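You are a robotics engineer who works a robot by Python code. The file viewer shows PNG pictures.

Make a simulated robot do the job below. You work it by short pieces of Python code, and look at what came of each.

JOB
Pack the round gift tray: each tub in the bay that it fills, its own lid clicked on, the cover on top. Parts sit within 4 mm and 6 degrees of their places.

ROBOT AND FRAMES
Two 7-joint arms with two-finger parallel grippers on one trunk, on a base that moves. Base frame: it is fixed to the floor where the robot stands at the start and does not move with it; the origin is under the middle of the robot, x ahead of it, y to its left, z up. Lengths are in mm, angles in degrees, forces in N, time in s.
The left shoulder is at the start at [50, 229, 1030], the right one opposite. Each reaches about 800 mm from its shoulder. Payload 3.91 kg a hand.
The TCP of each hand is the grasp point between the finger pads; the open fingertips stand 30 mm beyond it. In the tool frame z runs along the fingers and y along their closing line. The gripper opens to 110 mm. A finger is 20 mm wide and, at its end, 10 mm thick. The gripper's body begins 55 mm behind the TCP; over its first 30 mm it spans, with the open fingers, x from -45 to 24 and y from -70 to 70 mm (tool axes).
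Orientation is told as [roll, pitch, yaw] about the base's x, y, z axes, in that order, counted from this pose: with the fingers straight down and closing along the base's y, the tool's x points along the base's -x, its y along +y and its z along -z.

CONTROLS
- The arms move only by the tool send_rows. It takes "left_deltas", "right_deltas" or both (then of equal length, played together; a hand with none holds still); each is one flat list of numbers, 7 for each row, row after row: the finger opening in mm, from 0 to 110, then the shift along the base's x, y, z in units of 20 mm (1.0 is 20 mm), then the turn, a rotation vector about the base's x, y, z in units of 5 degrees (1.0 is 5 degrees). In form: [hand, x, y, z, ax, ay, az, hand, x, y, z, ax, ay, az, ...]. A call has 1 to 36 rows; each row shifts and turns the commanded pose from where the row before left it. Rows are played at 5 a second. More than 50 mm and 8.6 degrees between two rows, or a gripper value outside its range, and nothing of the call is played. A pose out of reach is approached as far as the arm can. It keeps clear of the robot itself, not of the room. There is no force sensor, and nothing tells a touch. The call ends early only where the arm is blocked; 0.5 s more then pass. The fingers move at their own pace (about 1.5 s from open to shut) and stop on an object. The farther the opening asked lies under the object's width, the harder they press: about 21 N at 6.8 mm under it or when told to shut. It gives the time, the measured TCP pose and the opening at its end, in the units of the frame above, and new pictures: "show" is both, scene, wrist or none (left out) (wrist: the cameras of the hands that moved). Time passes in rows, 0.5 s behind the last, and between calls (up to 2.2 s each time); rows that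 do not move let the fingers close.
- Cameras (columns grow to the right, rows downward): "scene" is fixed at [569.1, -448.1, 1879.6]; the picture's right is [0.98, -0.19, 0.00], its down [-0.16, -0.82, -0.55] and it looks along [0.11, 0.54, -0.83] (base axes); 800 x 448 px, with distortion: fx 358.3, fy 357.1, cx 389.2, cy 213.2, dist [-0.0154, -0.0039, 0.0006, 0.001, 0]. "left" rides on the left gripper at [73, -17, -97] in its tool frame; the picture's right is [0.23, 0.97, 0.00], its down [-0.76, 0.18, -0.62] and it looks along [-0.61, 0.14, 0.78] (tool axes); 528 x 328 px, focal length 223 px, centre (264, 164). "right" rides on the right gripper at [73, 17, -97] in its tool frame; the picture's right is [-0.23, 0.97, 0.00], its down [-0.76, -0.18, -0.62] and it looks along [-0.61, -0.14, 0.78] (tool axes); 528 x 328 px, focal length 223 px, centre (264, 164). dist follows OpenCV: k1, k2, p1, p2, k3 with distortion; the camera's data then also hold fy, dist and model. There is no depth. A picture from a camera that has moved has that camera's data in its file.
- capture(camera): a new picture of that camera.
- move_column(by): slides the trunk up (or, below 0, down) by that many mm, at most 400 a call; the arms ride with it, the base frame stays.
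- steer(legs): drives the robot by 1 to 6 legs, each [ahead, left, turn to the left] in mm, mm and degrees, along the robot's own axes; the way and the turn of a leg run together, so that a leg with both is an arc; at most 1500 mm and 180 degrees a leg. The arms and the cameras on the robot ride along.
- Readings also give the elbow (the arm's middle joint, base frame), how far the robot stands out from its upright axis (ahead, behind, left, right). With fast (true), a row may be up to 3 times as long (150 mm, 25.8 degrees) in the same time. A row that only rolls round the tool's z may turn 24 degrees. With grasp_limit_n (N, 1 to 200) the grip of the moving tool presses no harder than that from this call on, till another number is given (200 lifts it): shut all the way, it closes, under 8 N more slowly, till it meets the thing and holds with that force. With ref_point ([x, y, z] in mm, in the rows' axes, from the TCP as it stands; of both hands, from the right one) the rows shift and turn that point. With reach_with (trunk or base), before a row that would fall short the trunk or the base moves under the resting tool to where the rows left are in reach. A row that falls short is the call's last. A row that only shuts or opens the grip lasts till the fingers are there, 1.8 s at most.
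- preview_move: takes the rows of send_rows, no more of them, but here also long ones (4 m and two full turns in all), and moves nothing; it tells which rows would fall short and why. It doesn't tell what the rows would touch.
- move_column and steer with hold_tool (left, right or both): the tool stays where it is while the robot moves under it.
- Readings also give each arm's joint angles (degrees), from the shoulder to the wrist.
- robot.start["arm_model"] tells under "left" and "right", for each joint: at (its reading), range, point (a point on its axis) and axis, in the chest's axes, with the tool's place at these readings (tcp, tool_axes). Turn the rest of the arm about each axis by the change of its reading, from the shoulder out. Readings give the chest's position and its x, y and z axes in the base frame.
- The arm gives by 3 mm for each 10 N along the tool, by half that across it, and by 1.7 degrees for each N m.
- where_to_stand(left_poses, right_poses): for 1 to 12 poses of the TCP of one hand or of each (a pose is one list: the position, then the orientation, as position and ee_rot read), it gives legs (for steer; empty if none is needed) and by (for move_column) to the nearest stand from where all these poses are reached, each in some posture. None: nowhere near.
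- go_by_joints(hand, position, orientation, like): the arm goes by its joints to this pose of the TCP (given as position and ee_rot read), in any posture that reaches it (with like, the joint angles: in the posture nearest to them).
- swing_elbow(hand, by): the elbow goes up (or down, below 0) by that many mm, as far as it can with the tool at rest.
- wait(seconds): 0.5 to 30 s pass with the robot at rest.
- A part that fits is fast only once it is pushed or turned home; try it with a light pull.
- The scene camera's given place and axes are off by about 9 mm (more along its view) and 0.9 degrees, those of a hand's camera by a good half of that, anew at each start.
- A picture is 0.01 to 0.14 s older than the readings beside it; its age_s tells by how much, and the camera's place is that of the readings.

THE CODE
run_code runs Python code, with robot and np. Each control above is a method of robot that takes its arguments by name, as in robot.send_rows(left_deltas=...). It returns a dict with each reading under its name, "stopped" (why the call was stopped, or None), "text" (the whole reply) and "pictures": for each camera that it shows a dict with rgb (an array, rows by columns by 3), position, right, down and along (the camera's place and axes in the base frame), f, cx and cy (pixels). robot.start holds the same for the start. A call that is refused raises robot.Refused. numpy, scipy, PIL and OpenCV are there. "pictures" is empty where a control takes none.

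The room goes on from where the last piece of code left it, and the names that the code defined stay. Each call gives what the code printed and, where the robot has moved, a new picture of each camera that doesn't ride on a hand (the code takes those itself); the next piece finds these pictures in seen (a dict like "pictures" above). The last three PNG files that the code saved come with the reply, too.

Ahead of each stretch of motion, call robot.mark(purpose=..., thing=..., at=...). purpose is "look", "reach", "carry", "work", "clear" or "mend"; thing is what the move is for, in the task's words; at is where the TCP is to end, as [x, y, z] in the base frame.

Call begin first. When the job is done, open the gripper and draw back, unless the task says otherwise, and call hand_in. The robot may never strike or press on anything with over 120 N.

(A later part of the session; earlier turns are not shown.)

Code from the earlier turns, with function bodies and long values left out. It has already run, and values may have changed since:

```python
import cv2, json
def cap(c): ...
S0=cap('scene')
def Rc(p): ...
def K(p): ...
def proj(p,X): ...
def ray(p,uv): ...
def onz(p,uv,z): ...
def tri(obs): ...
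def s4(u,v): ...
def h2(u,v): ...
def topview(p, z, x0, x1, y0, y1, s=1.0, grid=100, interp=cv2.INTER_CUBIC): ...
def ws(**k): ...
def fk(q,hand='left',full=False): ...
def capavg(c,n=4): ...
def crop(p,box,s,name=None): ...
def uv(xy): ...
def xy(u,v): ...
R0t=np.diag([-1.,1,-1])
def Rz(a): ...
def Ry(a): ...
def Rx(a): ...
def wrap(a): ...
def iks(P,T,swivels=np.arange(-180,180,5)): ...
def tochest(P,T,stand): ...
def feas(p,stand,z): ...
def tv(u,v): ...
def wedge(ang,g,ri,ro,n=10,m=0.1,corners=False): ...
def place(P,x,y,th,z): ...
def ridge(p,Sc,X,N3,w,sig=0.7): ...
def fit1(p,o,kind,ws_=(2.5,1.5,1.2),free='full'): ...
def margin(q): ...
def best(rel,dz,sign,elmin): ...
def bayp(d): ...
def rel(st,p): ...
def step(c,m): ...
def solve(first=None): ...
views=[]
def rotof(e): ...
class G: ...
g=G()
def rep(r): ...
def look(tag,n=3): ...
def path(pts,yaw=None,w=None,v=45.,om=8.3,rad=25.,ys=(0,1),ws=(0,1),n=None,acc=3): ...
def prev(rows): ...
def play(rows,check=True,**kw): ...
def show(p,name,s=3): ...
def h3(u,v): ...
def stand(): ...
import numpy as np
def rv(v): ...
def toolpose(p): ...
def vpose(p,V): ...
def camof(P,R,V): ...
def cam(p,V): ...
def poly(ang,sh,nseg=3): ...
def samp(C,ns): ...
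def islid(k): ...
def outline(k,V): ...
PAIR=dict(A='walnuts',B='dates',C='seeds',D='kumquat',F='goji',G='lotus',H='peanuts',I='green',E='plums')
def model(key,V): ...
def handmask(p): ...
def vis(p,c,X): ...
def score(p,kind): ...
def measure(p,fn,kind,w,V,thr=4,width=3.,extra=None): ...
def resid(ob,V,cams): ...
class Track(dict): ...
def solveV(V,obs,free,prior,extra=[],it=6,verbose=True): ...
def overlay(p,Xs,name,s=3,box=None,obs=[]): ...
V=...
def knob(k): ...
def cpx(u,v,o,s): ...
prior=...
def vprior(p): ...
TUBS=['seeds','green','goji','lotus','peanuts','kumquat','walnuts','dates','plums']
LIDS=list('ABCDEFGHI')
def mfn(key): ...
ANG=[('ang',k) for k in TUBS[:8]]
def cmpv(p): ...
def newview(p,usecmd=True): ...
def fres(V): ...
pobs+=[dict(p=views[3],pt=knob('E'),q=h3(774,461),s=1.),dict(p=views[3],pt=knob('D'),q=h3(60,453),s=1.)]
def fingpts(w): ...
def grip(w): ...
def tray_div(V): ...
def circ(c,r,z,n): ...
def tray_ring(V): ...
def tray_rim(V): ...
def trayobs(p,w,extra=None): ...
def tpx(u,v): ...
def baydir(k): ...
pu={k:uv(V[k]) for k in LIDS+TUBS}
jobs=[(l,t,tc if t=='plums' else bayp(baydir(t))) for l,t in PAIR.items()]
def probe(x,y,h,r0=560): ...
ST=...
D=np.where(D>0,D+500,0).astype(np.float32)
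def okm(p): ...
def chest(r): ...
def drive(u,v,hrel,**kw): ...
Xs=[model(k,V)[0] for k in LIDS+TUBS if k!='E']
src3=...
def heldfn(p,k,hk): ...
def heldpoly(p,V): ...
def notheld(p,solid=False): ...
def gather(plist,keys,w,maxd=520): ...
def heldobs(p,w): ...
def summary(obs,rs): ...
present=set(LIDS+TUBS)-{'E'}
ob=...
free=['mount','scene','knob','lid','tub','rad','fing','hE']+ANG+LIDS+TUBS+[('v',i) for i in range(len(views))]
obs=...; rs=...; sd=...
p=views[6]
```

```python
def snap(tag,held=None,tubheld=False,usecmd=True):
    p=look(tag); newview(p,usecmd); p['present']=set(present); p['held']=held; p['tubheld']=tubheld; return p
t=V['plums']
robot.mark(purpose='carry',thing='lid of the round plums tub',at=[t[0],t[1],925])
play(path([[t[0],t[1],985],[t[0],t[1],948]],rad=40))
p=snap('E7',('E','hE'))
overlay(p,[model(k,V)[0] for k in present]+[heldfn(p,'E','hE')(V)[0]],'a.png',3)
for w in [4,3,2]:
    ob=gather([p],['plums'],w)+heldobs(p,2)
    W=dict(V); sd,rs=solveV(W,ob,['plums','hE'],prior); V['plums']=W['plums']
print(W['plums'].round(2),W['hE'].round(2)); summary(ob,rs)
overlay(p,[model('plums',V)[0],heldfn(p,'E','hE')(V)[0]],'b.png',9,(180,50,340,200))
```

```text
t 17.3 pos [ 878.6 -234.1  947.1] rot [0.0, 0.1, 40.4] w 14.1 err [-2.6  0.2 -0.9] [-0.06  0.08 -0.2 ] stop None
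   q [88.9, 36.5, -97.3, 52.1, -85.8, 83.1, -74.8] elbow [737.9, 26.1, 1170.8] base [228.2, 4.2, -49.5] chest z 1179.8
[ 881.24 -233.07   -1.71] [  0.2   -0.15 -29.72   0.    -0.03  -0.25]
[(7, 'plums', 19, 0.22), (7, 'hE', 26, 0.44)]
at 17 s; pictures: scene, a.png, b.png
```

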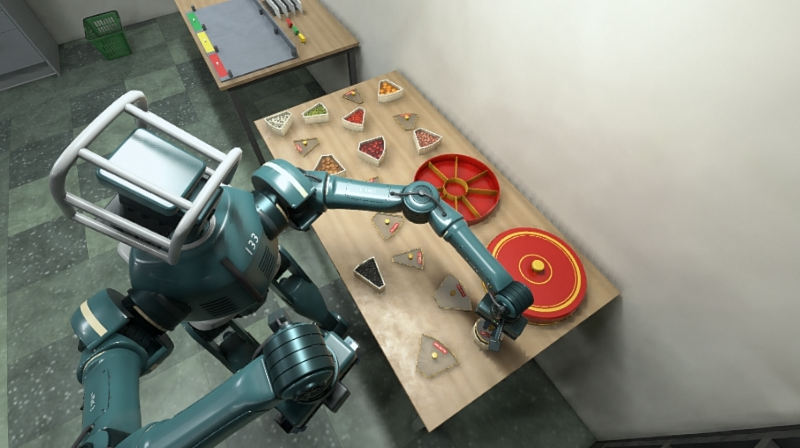

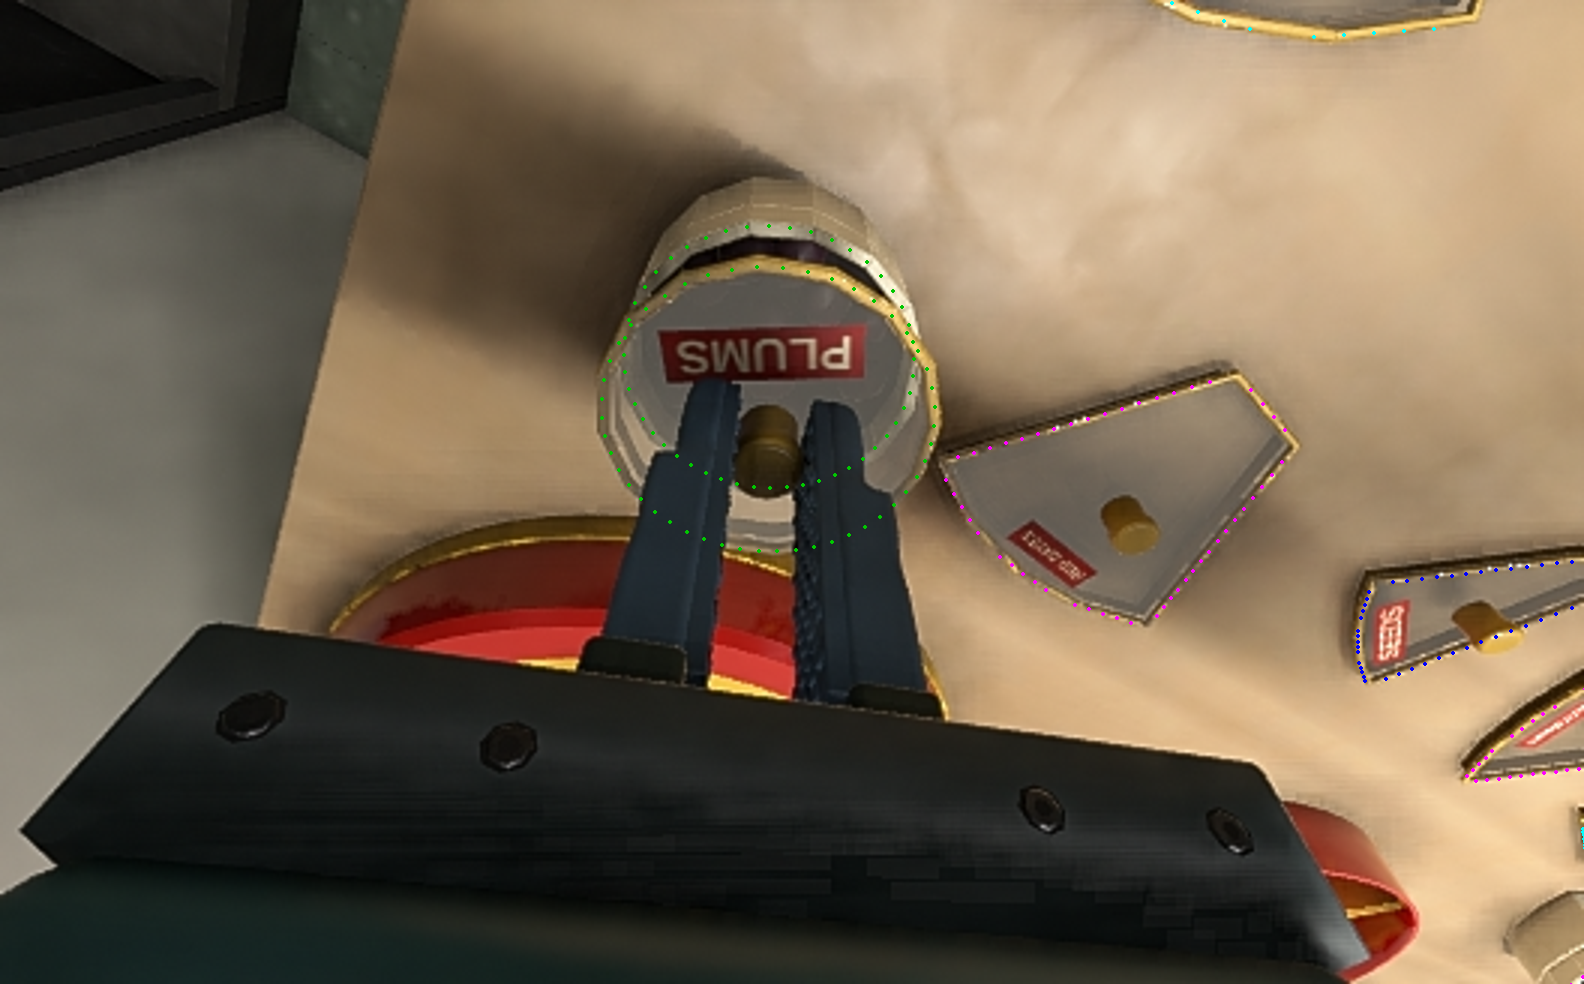

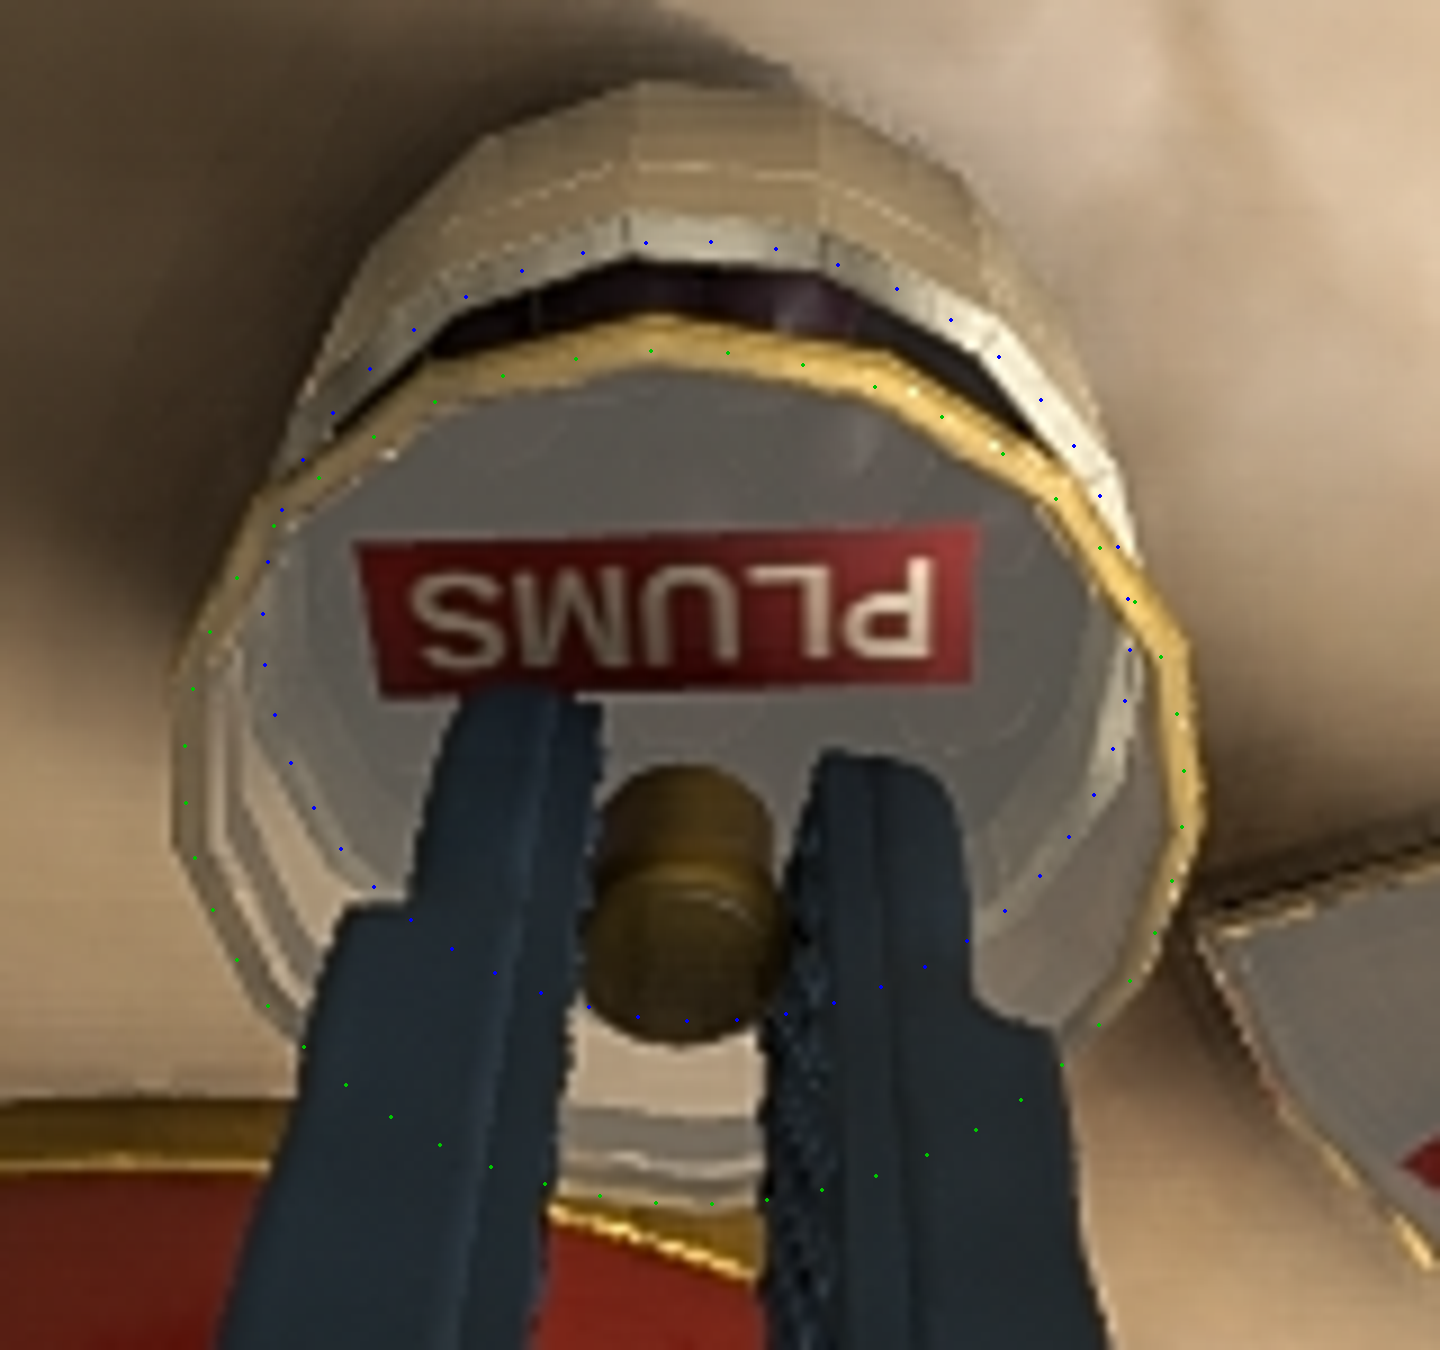

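```python
def outline(k,V):
    if k in('E','plums'):
        b=-np.radians(np.arange(16)*22.5); return samp(np.c_[np.cos(b),np.sin(b)]*V['rad'][0 if k=='E' else 1],[3]*16)
    return samp(poly(V['ang',PAIR.get(k,k)][0],V['lid' if islid(k) else 'tub']),[16,5,5,5,16,4])
p=views[7]; c=cam(p,V)
def c9(u,v): return cpx(u,v,(180,50),9)
tv_=onz(c,[c9(628,238),c9(825,255),c9(1000,335),c9(1110,478),c9(437,315)],V['tub'][3]); a=np.degrees(np.arctan2(*(tv_[:,:2]-V['plums'][:2])[:,::-1].T)); print('tub vertices',a.round(1),(a%22.5).round(1))
Pt,R=vpose(p,V); zl=Pt[2]+V['hE'][2]
lv=onz(c,[c9(668,340),c9(880,375),c9(1058,480),c9(1170,655),c9(1190,835),c9(440,383),c9(275,505),c9(187,680),c9(187,840)],zl); cl=Pt+R@R0t@V['hE'][:3]
a2=np.degrees(np.arctan2(*(lv[:,:2]-cl[:2])[:,::-1].T)); print('lid vertices',a2.round(1),(a2%22.5).round(1))
def cmean(a): return np.degrees(np.angle(np.exp(1j*np.radians(a*16)).mean()))/16
V['plums'][2]=cmean(a); V['hE'][3]=cmean(a2-g.yaw); V['E'][2]=V['hE'][3]+90; V['rad']=V['rad']+.45
prior['hE']=(V['hE'].copy(),np.array([3,3,2,5,.7,.7])); prior['plums']=(V['plums'].copy(),np.array([30,30,3.]));prior['E']=(V['E'].copy(),np.array([30,30,3.]))
free=['mount','scene','knob','lid','tub','rad','fing','hE']+ANG+LIDS+TUBS+[('v',i) for i in range(len(views))]
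for w in [3,2,1.5]:
    obs=gather([S0]+views[:5],LIDS+TUBS,1.5,700)+gather(views[5:],LIDS+TUBS,w)+sum([heldobs(p,2) for p in views[4:]],[])
    sd,rs=solveV(V,obs+pobs,free,prior,[fres],it=5)
for k in free[:8]+['plums','E','B']: print(k,V[k].round(2),sd[k].round(2))
summary(obs[-12:],rs[len(obs)-12:])
for p in views[4:]: cmpv(p)
p=views[7]; overlay(p,[model('plums',V)[0],heldfn(p,'E','hE')(V)[0]],'b.png',9,(180,50,340,200))
```

```text
tub vertices [-119.7 -142.4 -165.   172.4  -95.1] [15.3 15.1 15.  14.9 17.4]
lid vertices [-126.1 -147.  -168.1  167.9  144.5 -103.4  -81.5  -57.9  -36.9] [ 8.9 10.5 11.9 10.4  9.5  9.1  8.5  9.6  8.1]
mount [ 6.83  5.14 -0.11 -0.11  0.09 -0.2 ] [0.5  0.32 1.05 0.07 0.07 0.07]
scene [ 0.59 -6.89 -6.37 -0.3   0.32  0.39] [2.78 1.74 2.21 0.12 0.13 0.09]
knob [-4.7000e-01  8.7293e+02] [0.81 1.17]
lid [  4.63  51.61 146.93 858.69] [0.35 0.81 0.82 1.08]
tub [  4.99  50.18 146.03 891.82] [0.55 1.49 1.46 1.09]
rad [37.7  37.34] [0.08 0.18]
fing [ 1.32 -0.05 -0.47] [0.35 0.88 0.31]
hE [ 5.700e-01 -1.000e-02 -3.002e+01 -7.820e+00  8.000e-02 -1.800e-01] [0.46 0.26 1.06 1.06 0.41 0.39]
plums [ 881.51 -233.16   -6.82] [0.59 0.61 1.53]
E [533.49 149.37  81.56] [0.31 0.44 0.95]
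B [ 827.68 -100.47   12.72] [0.97 0.6  0.31]
[(6, 'B', 4, 0.11), (6, 'C', 28, 0.21), (6, 'seeds', 51, 0.11), (6, 'plums', 23, 0.1), (7, 'A', 8, 0.63), (7, 'B', 32, 0.1), (7, 'C', 41, 0.21), (7, 'plums', 19, 0.18), (4, 'hE', 32, 0.18), (5, 'hE', 26, 0.16), (6, 'hE', 19, 0.11), (7, 'hE', 24, 0.26)]
4 E4 fit-cmd [-0.3  -0.89 -0.13] [-0.01 -0.01 -0.07]  read-cmd [-1.03 -1.42 -0.85] [-0.03  0.08 -0.17]
5 E5 fit-cmd [-0.28 -0.5  -0.84] [-0.09  0.06 -0.05]  read-cmd [-0.53 -1.25 -1.33] [-0.06  0.08 -0.16]
6 E6 fit-cmd [-0.2   1.55  0.13] [-0.01 -0.07  0.07]  read-cmd [-1.33 -0.36  0.42] [ 0.08  0.05 -0.14]
7 E7 fit-cmd [-0.58  0.03  0.05] [ 0.02  0.02 -0.13]  read-cmd [-1.62  0.33 -0.23] [-0.02  0.06 -0.13]
at 17 s; pictures: b.png
```

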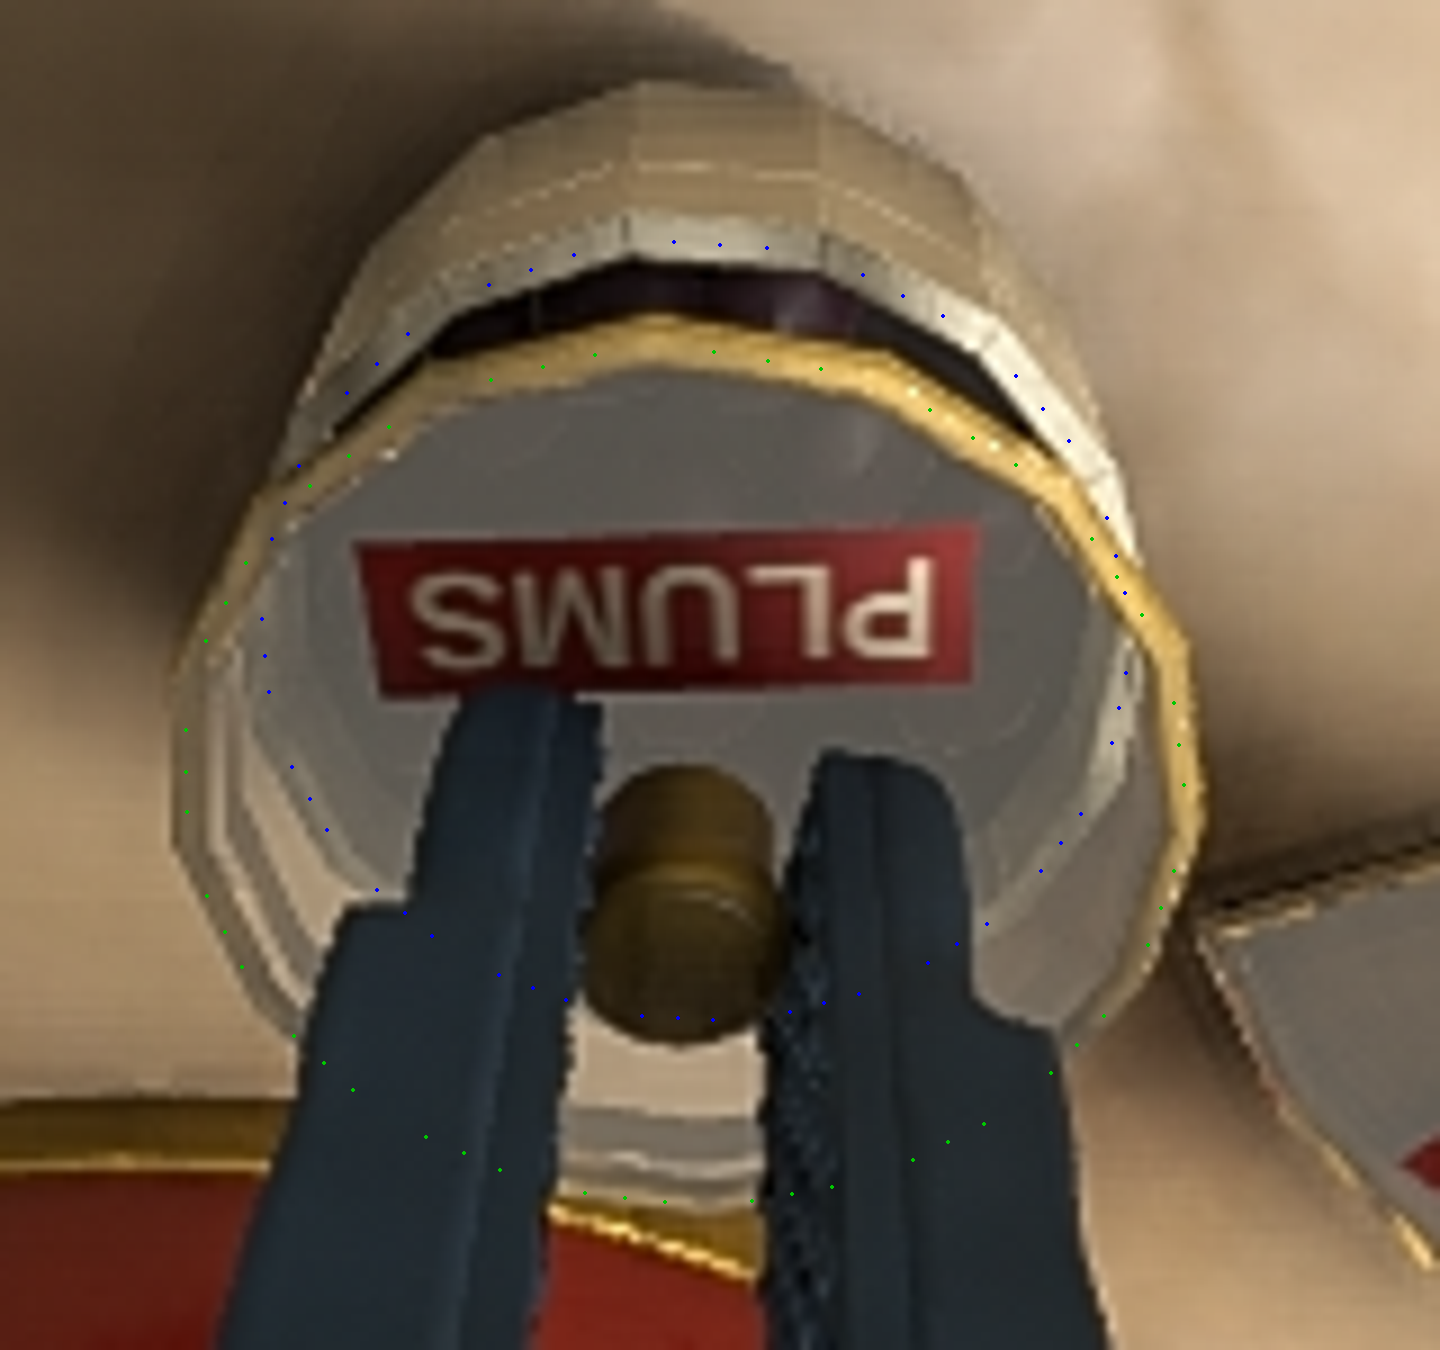

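```python
def heldworld(p):
    k,hk=p['held']; Pt,R=vpose(p,V); Rw=R@R0t; h=V[hk]; M=Rw@Rx(h[4])@Ry(h[5])@Rz(h[3])
    return Pt+Rw@h[:3],np.degrees(np.arctan2(M[1,0],M[0,0]))
def aim(p,target,sym=360):
    """commanded xy and yaw that put the held part at target (x,y,yaw), from view p (the latest)"""
    c,th=heldworld(p); Pt,R=vpose(p,V); dth=(target[2]-th+sym/2)%sym-sym/2
    newT=np.array(target[:2])-(Rz(dth)@(c-Pt))[:2]; d=newT-Pt[:2]
    print('shift',d.round(2),'turn',round(dth,2)); return p['cP'][:2]+d,g.yaw+dth
xy_,yw=aim(p,V['plums'],22.5)
robot.mark(purpose='carry',thing='lid of the round plums tub',at=[xy_[0],xy_[1],925])
play(path([[*xy_,938],[*xy_,925]],yaw=yw,v=7,rad=4,ys=(0,.5),acc=2))
p=snap('E8',('E','hE'))
overlay(p,[model('plums',V)[0],heldfn(p,'E','hE')(V)[0]],'b.png',9,(180,50,340,200))
```

```text
shift [0.45 0.73] turn 5.54
t 18.6 pos [ 879.2 -234.6  926.5] rot [-0.2, 0.0, 46.0] w 14.2 err [-2.5 -1.   1.5] [-0.14 -0.14 -0.13] stop None
   q [86.7, 35.6, -97.4, 50.6, -86.1, 81.0, -69.8] elbow [734.3, 22.6, 1161.4] base [228.2, 4.2, -49.5] chest z 1179.8
at 19 s; pictures: scene, b.png
```

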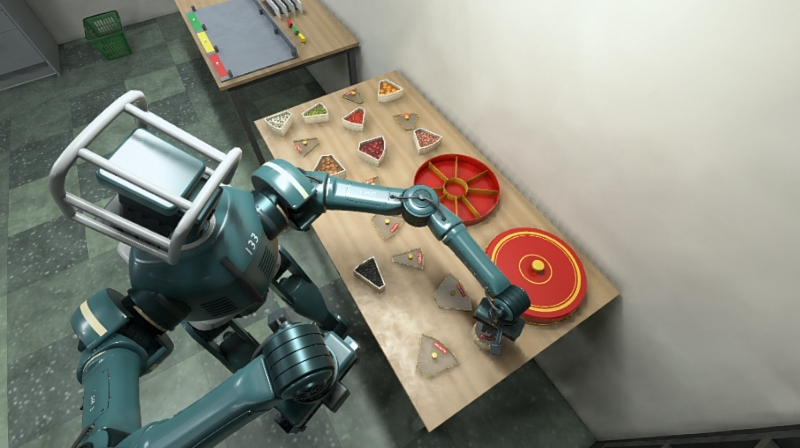

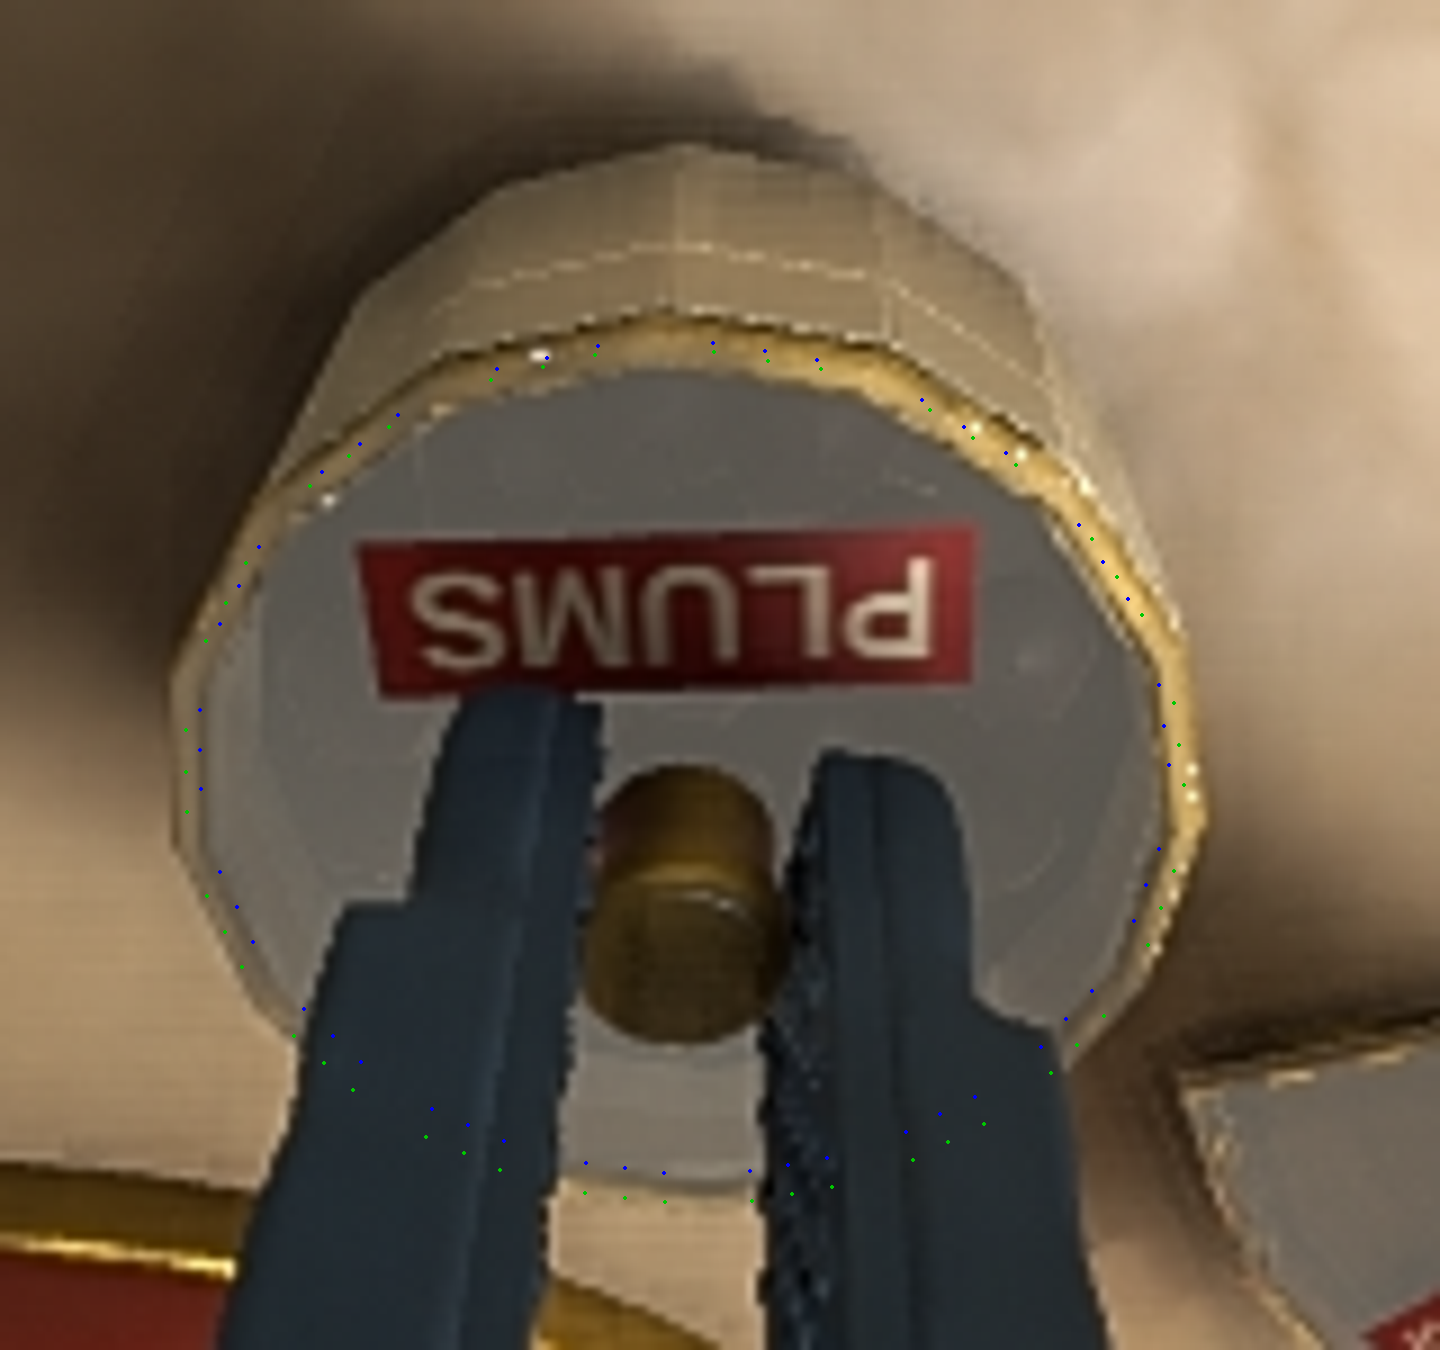

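```python
robot.mark(purpose='work',thing='click the lid on the plums tub',at=[g.P[0],g.P[1],923])
play(path([[g.P[0],g.P[1],917]],v=4,acc=1))
p=snap('E9',('E','hE'),usecmd=False)
def fitview(p,keys,ws=(4,3,2),sig=None):
    pr=dict(prior); 
    if sig is not None: pr['v',p['id']]=(prior['v',p['id']][0],np.array(sig))
    for w in ws:
        ob=gather([p],keys,w); sd,rs=solveV(V,ob,[('v',p['id'])],pr)
    summary(ob,rs); cmpv(p)
for q in views[7:]: fitview(q,['B','C','D','A'],sig=[2,2,3,.15,.15,.15])
overlay(p,[model('plums',V)[0],heldfn(p,'E','hE')(V)[0]],'b.png',9,(180,50,340,200))
```

```text
t 19.6 pos [ 879.  -237.1  924.1] rot [-0.1, 0.0, 45.9] w 14.2 err [-2.7 -3.5  7.1] [-0.07 -0.07 -0.23] stop None
   q [86.3, 35.3, -97.3, 49.8, -86.1, 80.8, -70.3] elbow [731.7, 20.0, 1158.1] base [228.2, 4.2, -49.5] chest z 1179.1
[(7, 'B', 32, 0.12), (7, 'C', 41, 0.3), (7, 'A', 8, 0.6)]
7 E7 fit-cmd [-0.54  0.27  0.1 ] [-0.02  0.01 -0.11]  read-cmd [-1.62  0.33 -0.23] [-0.02  0.06 -0.13]
[(8, 'B', 36, 0.2), (8, 'C', 43, 0.27), (8, 'A', 12, 0.4)]
8 E8 fit-cmd [-0.71 -0.6   1.49] [-0.04 -0.06 -0.05]  read-cmd [-2.23 -0.29  1.03] [-0.08 -0.08 -0.15]
[(9, 'B', 35, 0.19), (9, 'C', 40, 0.23), (9, 'A', 12, 0.65)]
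9 E9 fit-cmd [-0.82 -1.08  8.08] [-0.04 -0.09 -0.11]  read-cmd [-2.47 -1.86  8.12] [-0.09 -0.05 -0.22]
at 20 s; pictures: scene, b.png
```

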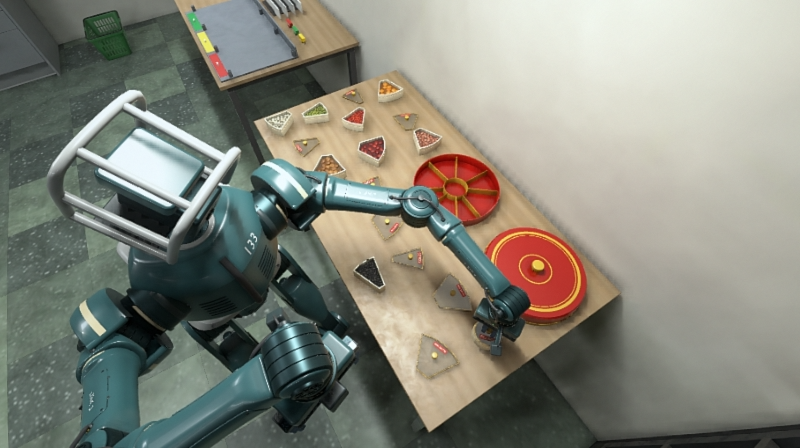

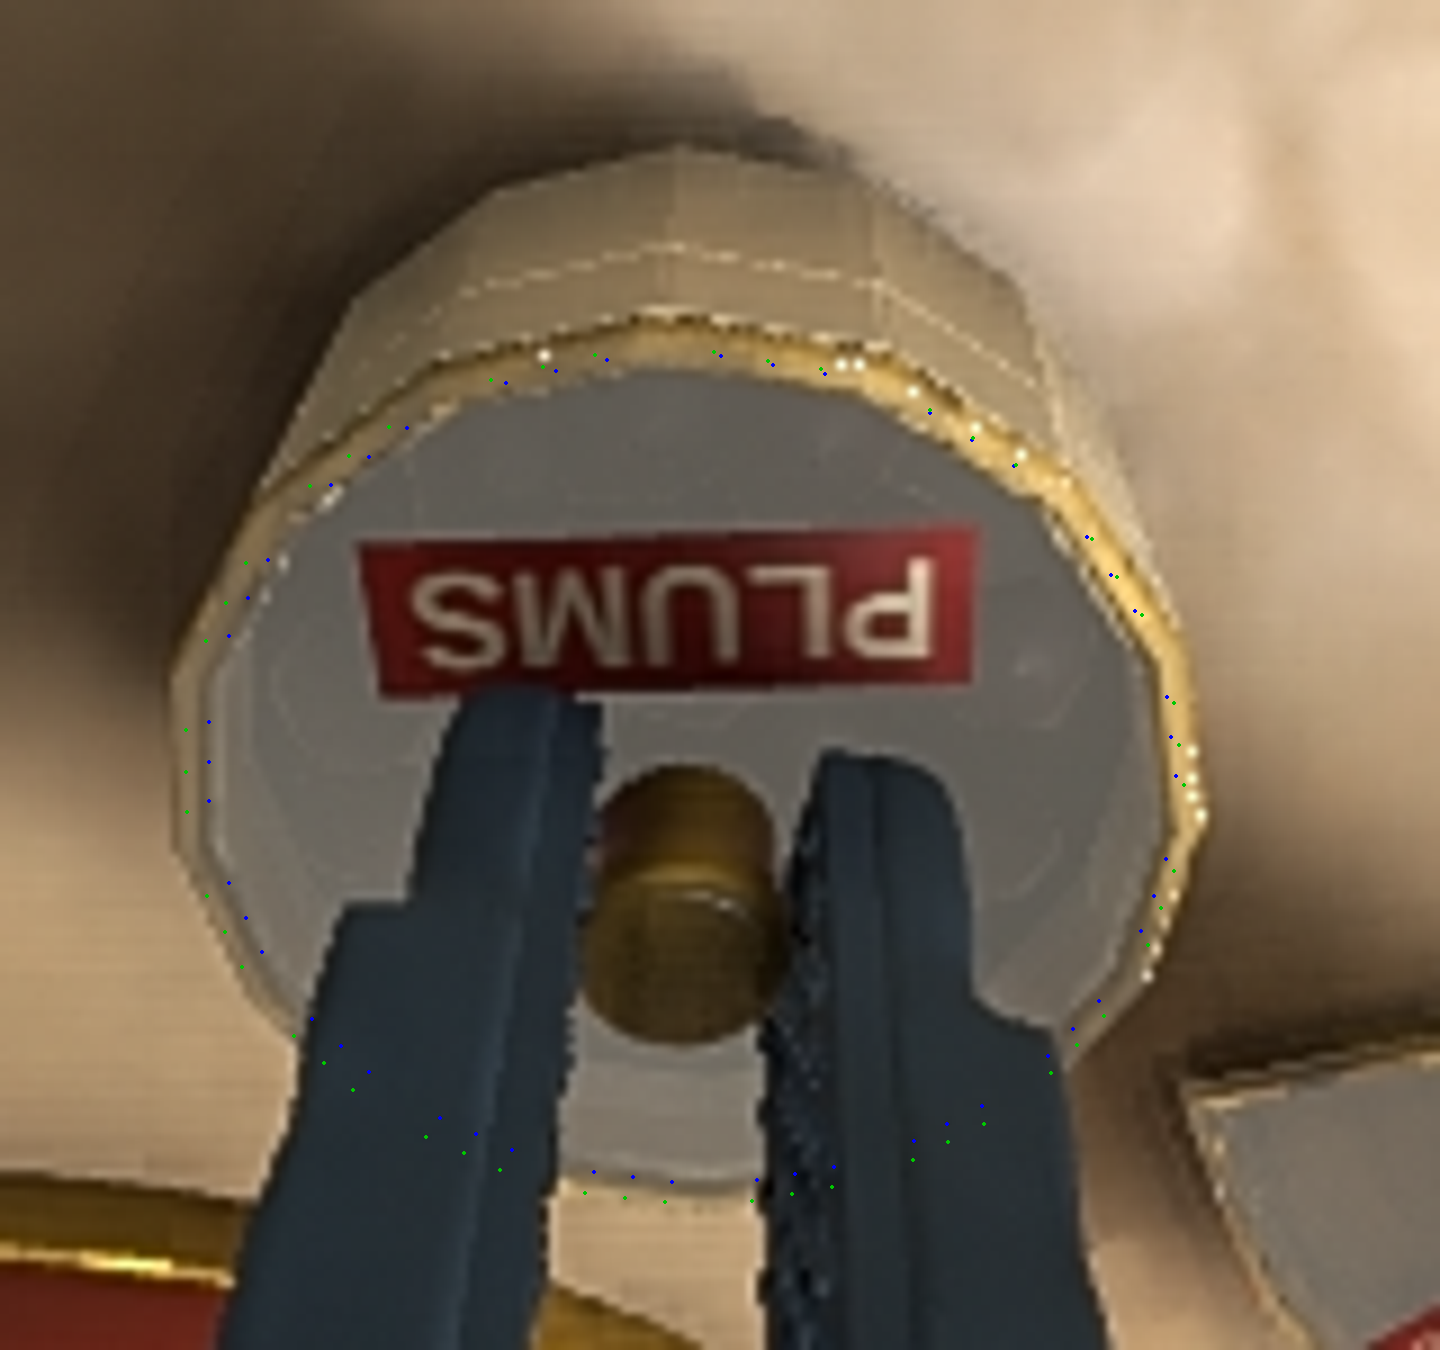

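```python
robot.mark(purpose='work',thing='check the plums lid with a light pull',at=[g.P[0],g.P[1],955])
play(path([[g.P[0],g.P[1],955]],v=12,acc=2))
present.discard('plums')
p=snap('E10',('E','hE'),True)
fitview(p,['B','C','D','A'],sig=[2,2,3,.15,.15,.15])
overlay(p,[heldfn(p,'E','hE')(V)[0]],'b.png',9,(180,50,340,200))
```

```text
t 21.0 pos [ 878.8 -234.3  953.9] rot [0.0, 0.0, 45.9] w 14.2 err [-2.9 -0.7 -1.1] [ 0.    0.   -0.23] stop None
   q [89.4, 36.5, -96.8, 52.0, -85.9, 84.0, -69.3] elbow [736.0, 27.3, 1173.5] base [228.2, 4.2, -49.5] chest z 1178.1
[(10, 'B', 28, 0.11), (10, 'C', 47, 0.2), (10, 'A', 13, 0.31)]
10 E10 fit-cmd [-0.97 -0.7  -0.84] [-0.01 -0.03 -0.15]  read-cmd [-3.11 -0.82 -0.64] [-0.02  0.07 -0.24]
at 21 s; pictures: scene, b.png
```

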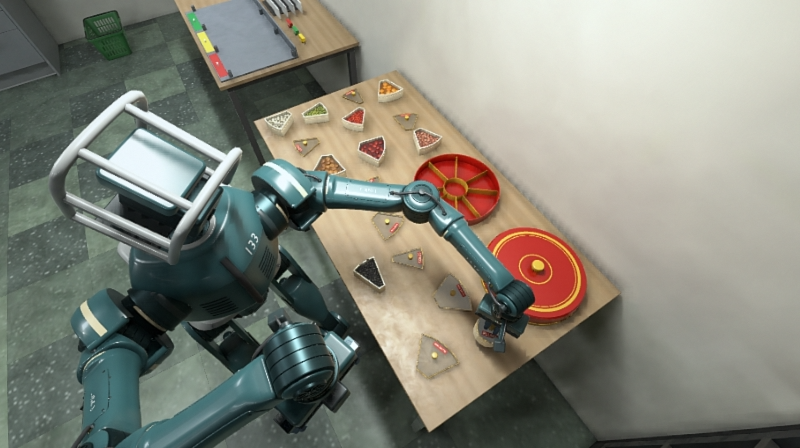

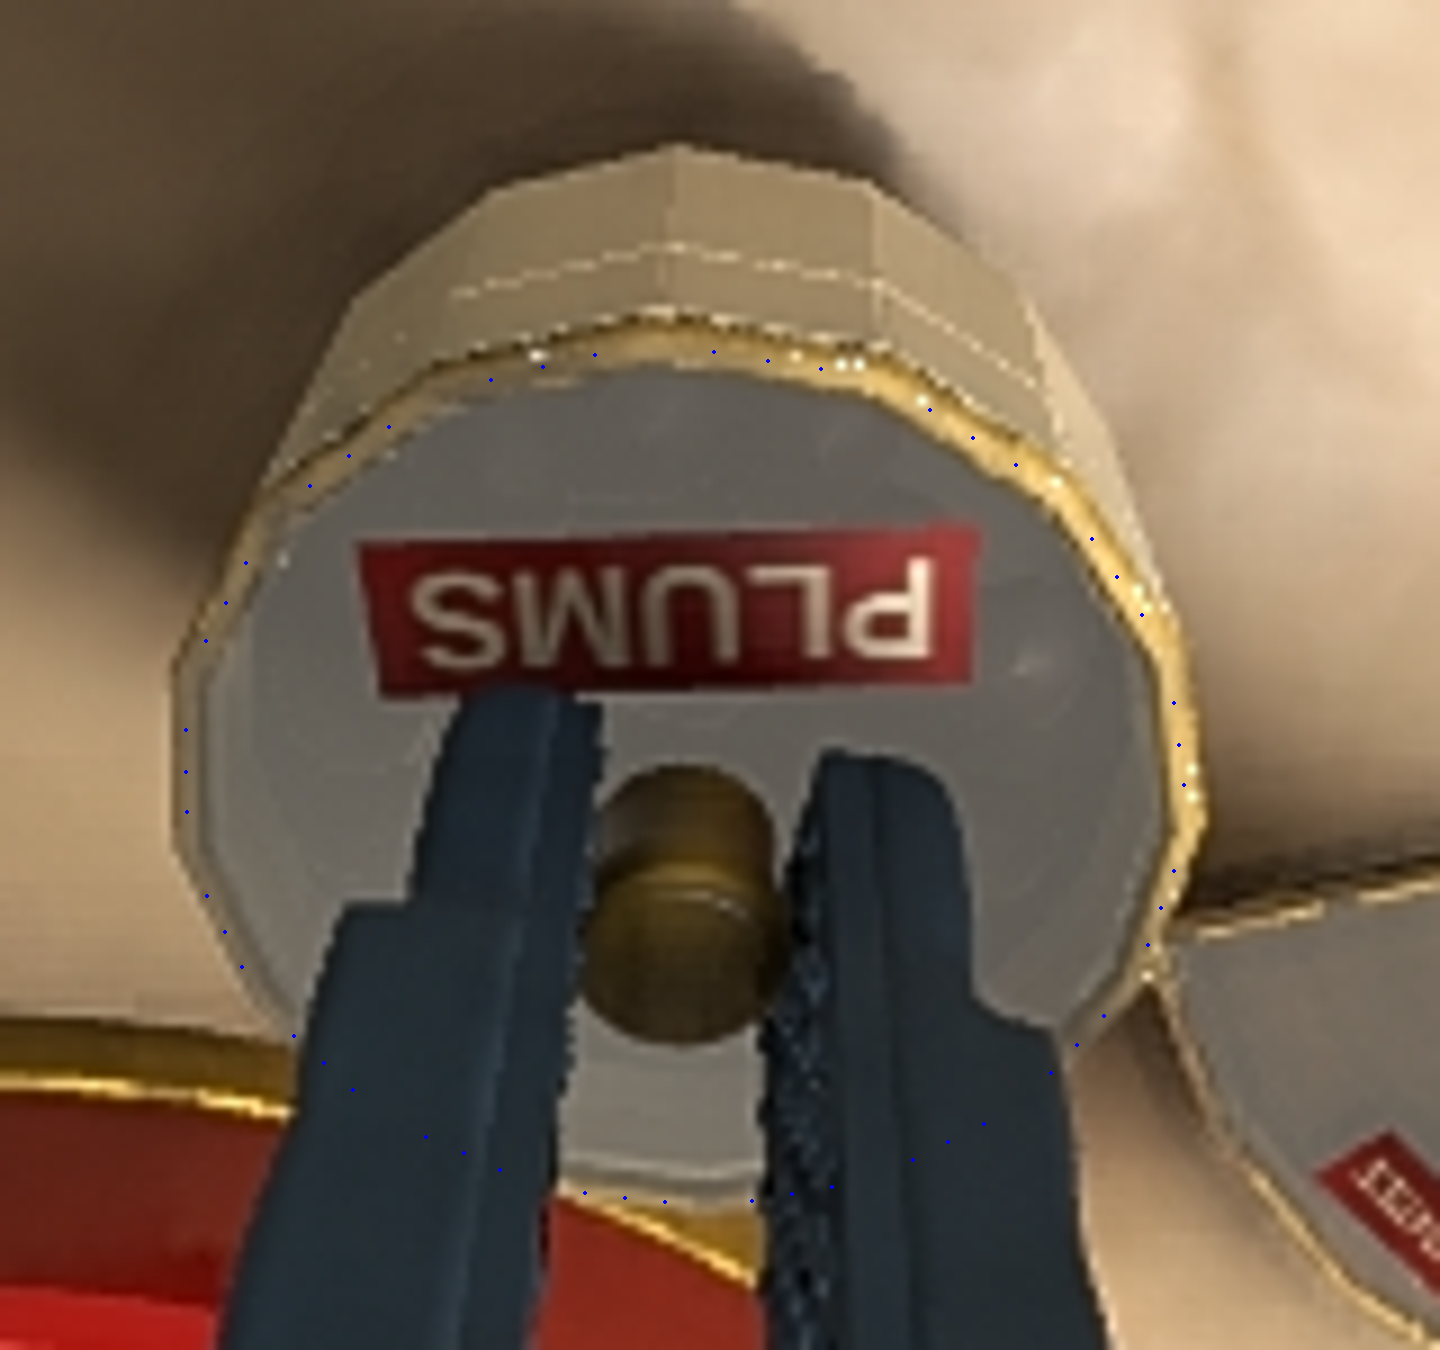

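```python
t=V['tray']
robot.mark(purpose='carry',thing='plums tub with its lid',at=[t[0],t[1],930])
play(path([[g.P[0],g.P[1],1010],[t[0],t[1],1010],[t[0],t[1],1000]],yaw=g.yaw+22.5,rad=45))
p=snap('E11',('E','hE'),True)
overlay(p,[f(V)[0] for f in(tray_div,tray_ring,tray_rim)]+[model(k,V)[0] for k in present],'a.png',3)
```

```text
t 24.4 pos [940.8 273.5 999.3] rot [0.2, 0.3, 68.4] w 14.1 err [-0.2  0.9 -0.7] [-0.21  0.3  -0.23] stop None
   q [98.6, 100.0, -93.5, 67.7, -93.0, 94.3, -94.7] elbow [650.6, 341.1, 1170.3] base [228.2, 4.2, -49.5] chest z 1176.8
at 24 s; pictures: scene, a.png
```

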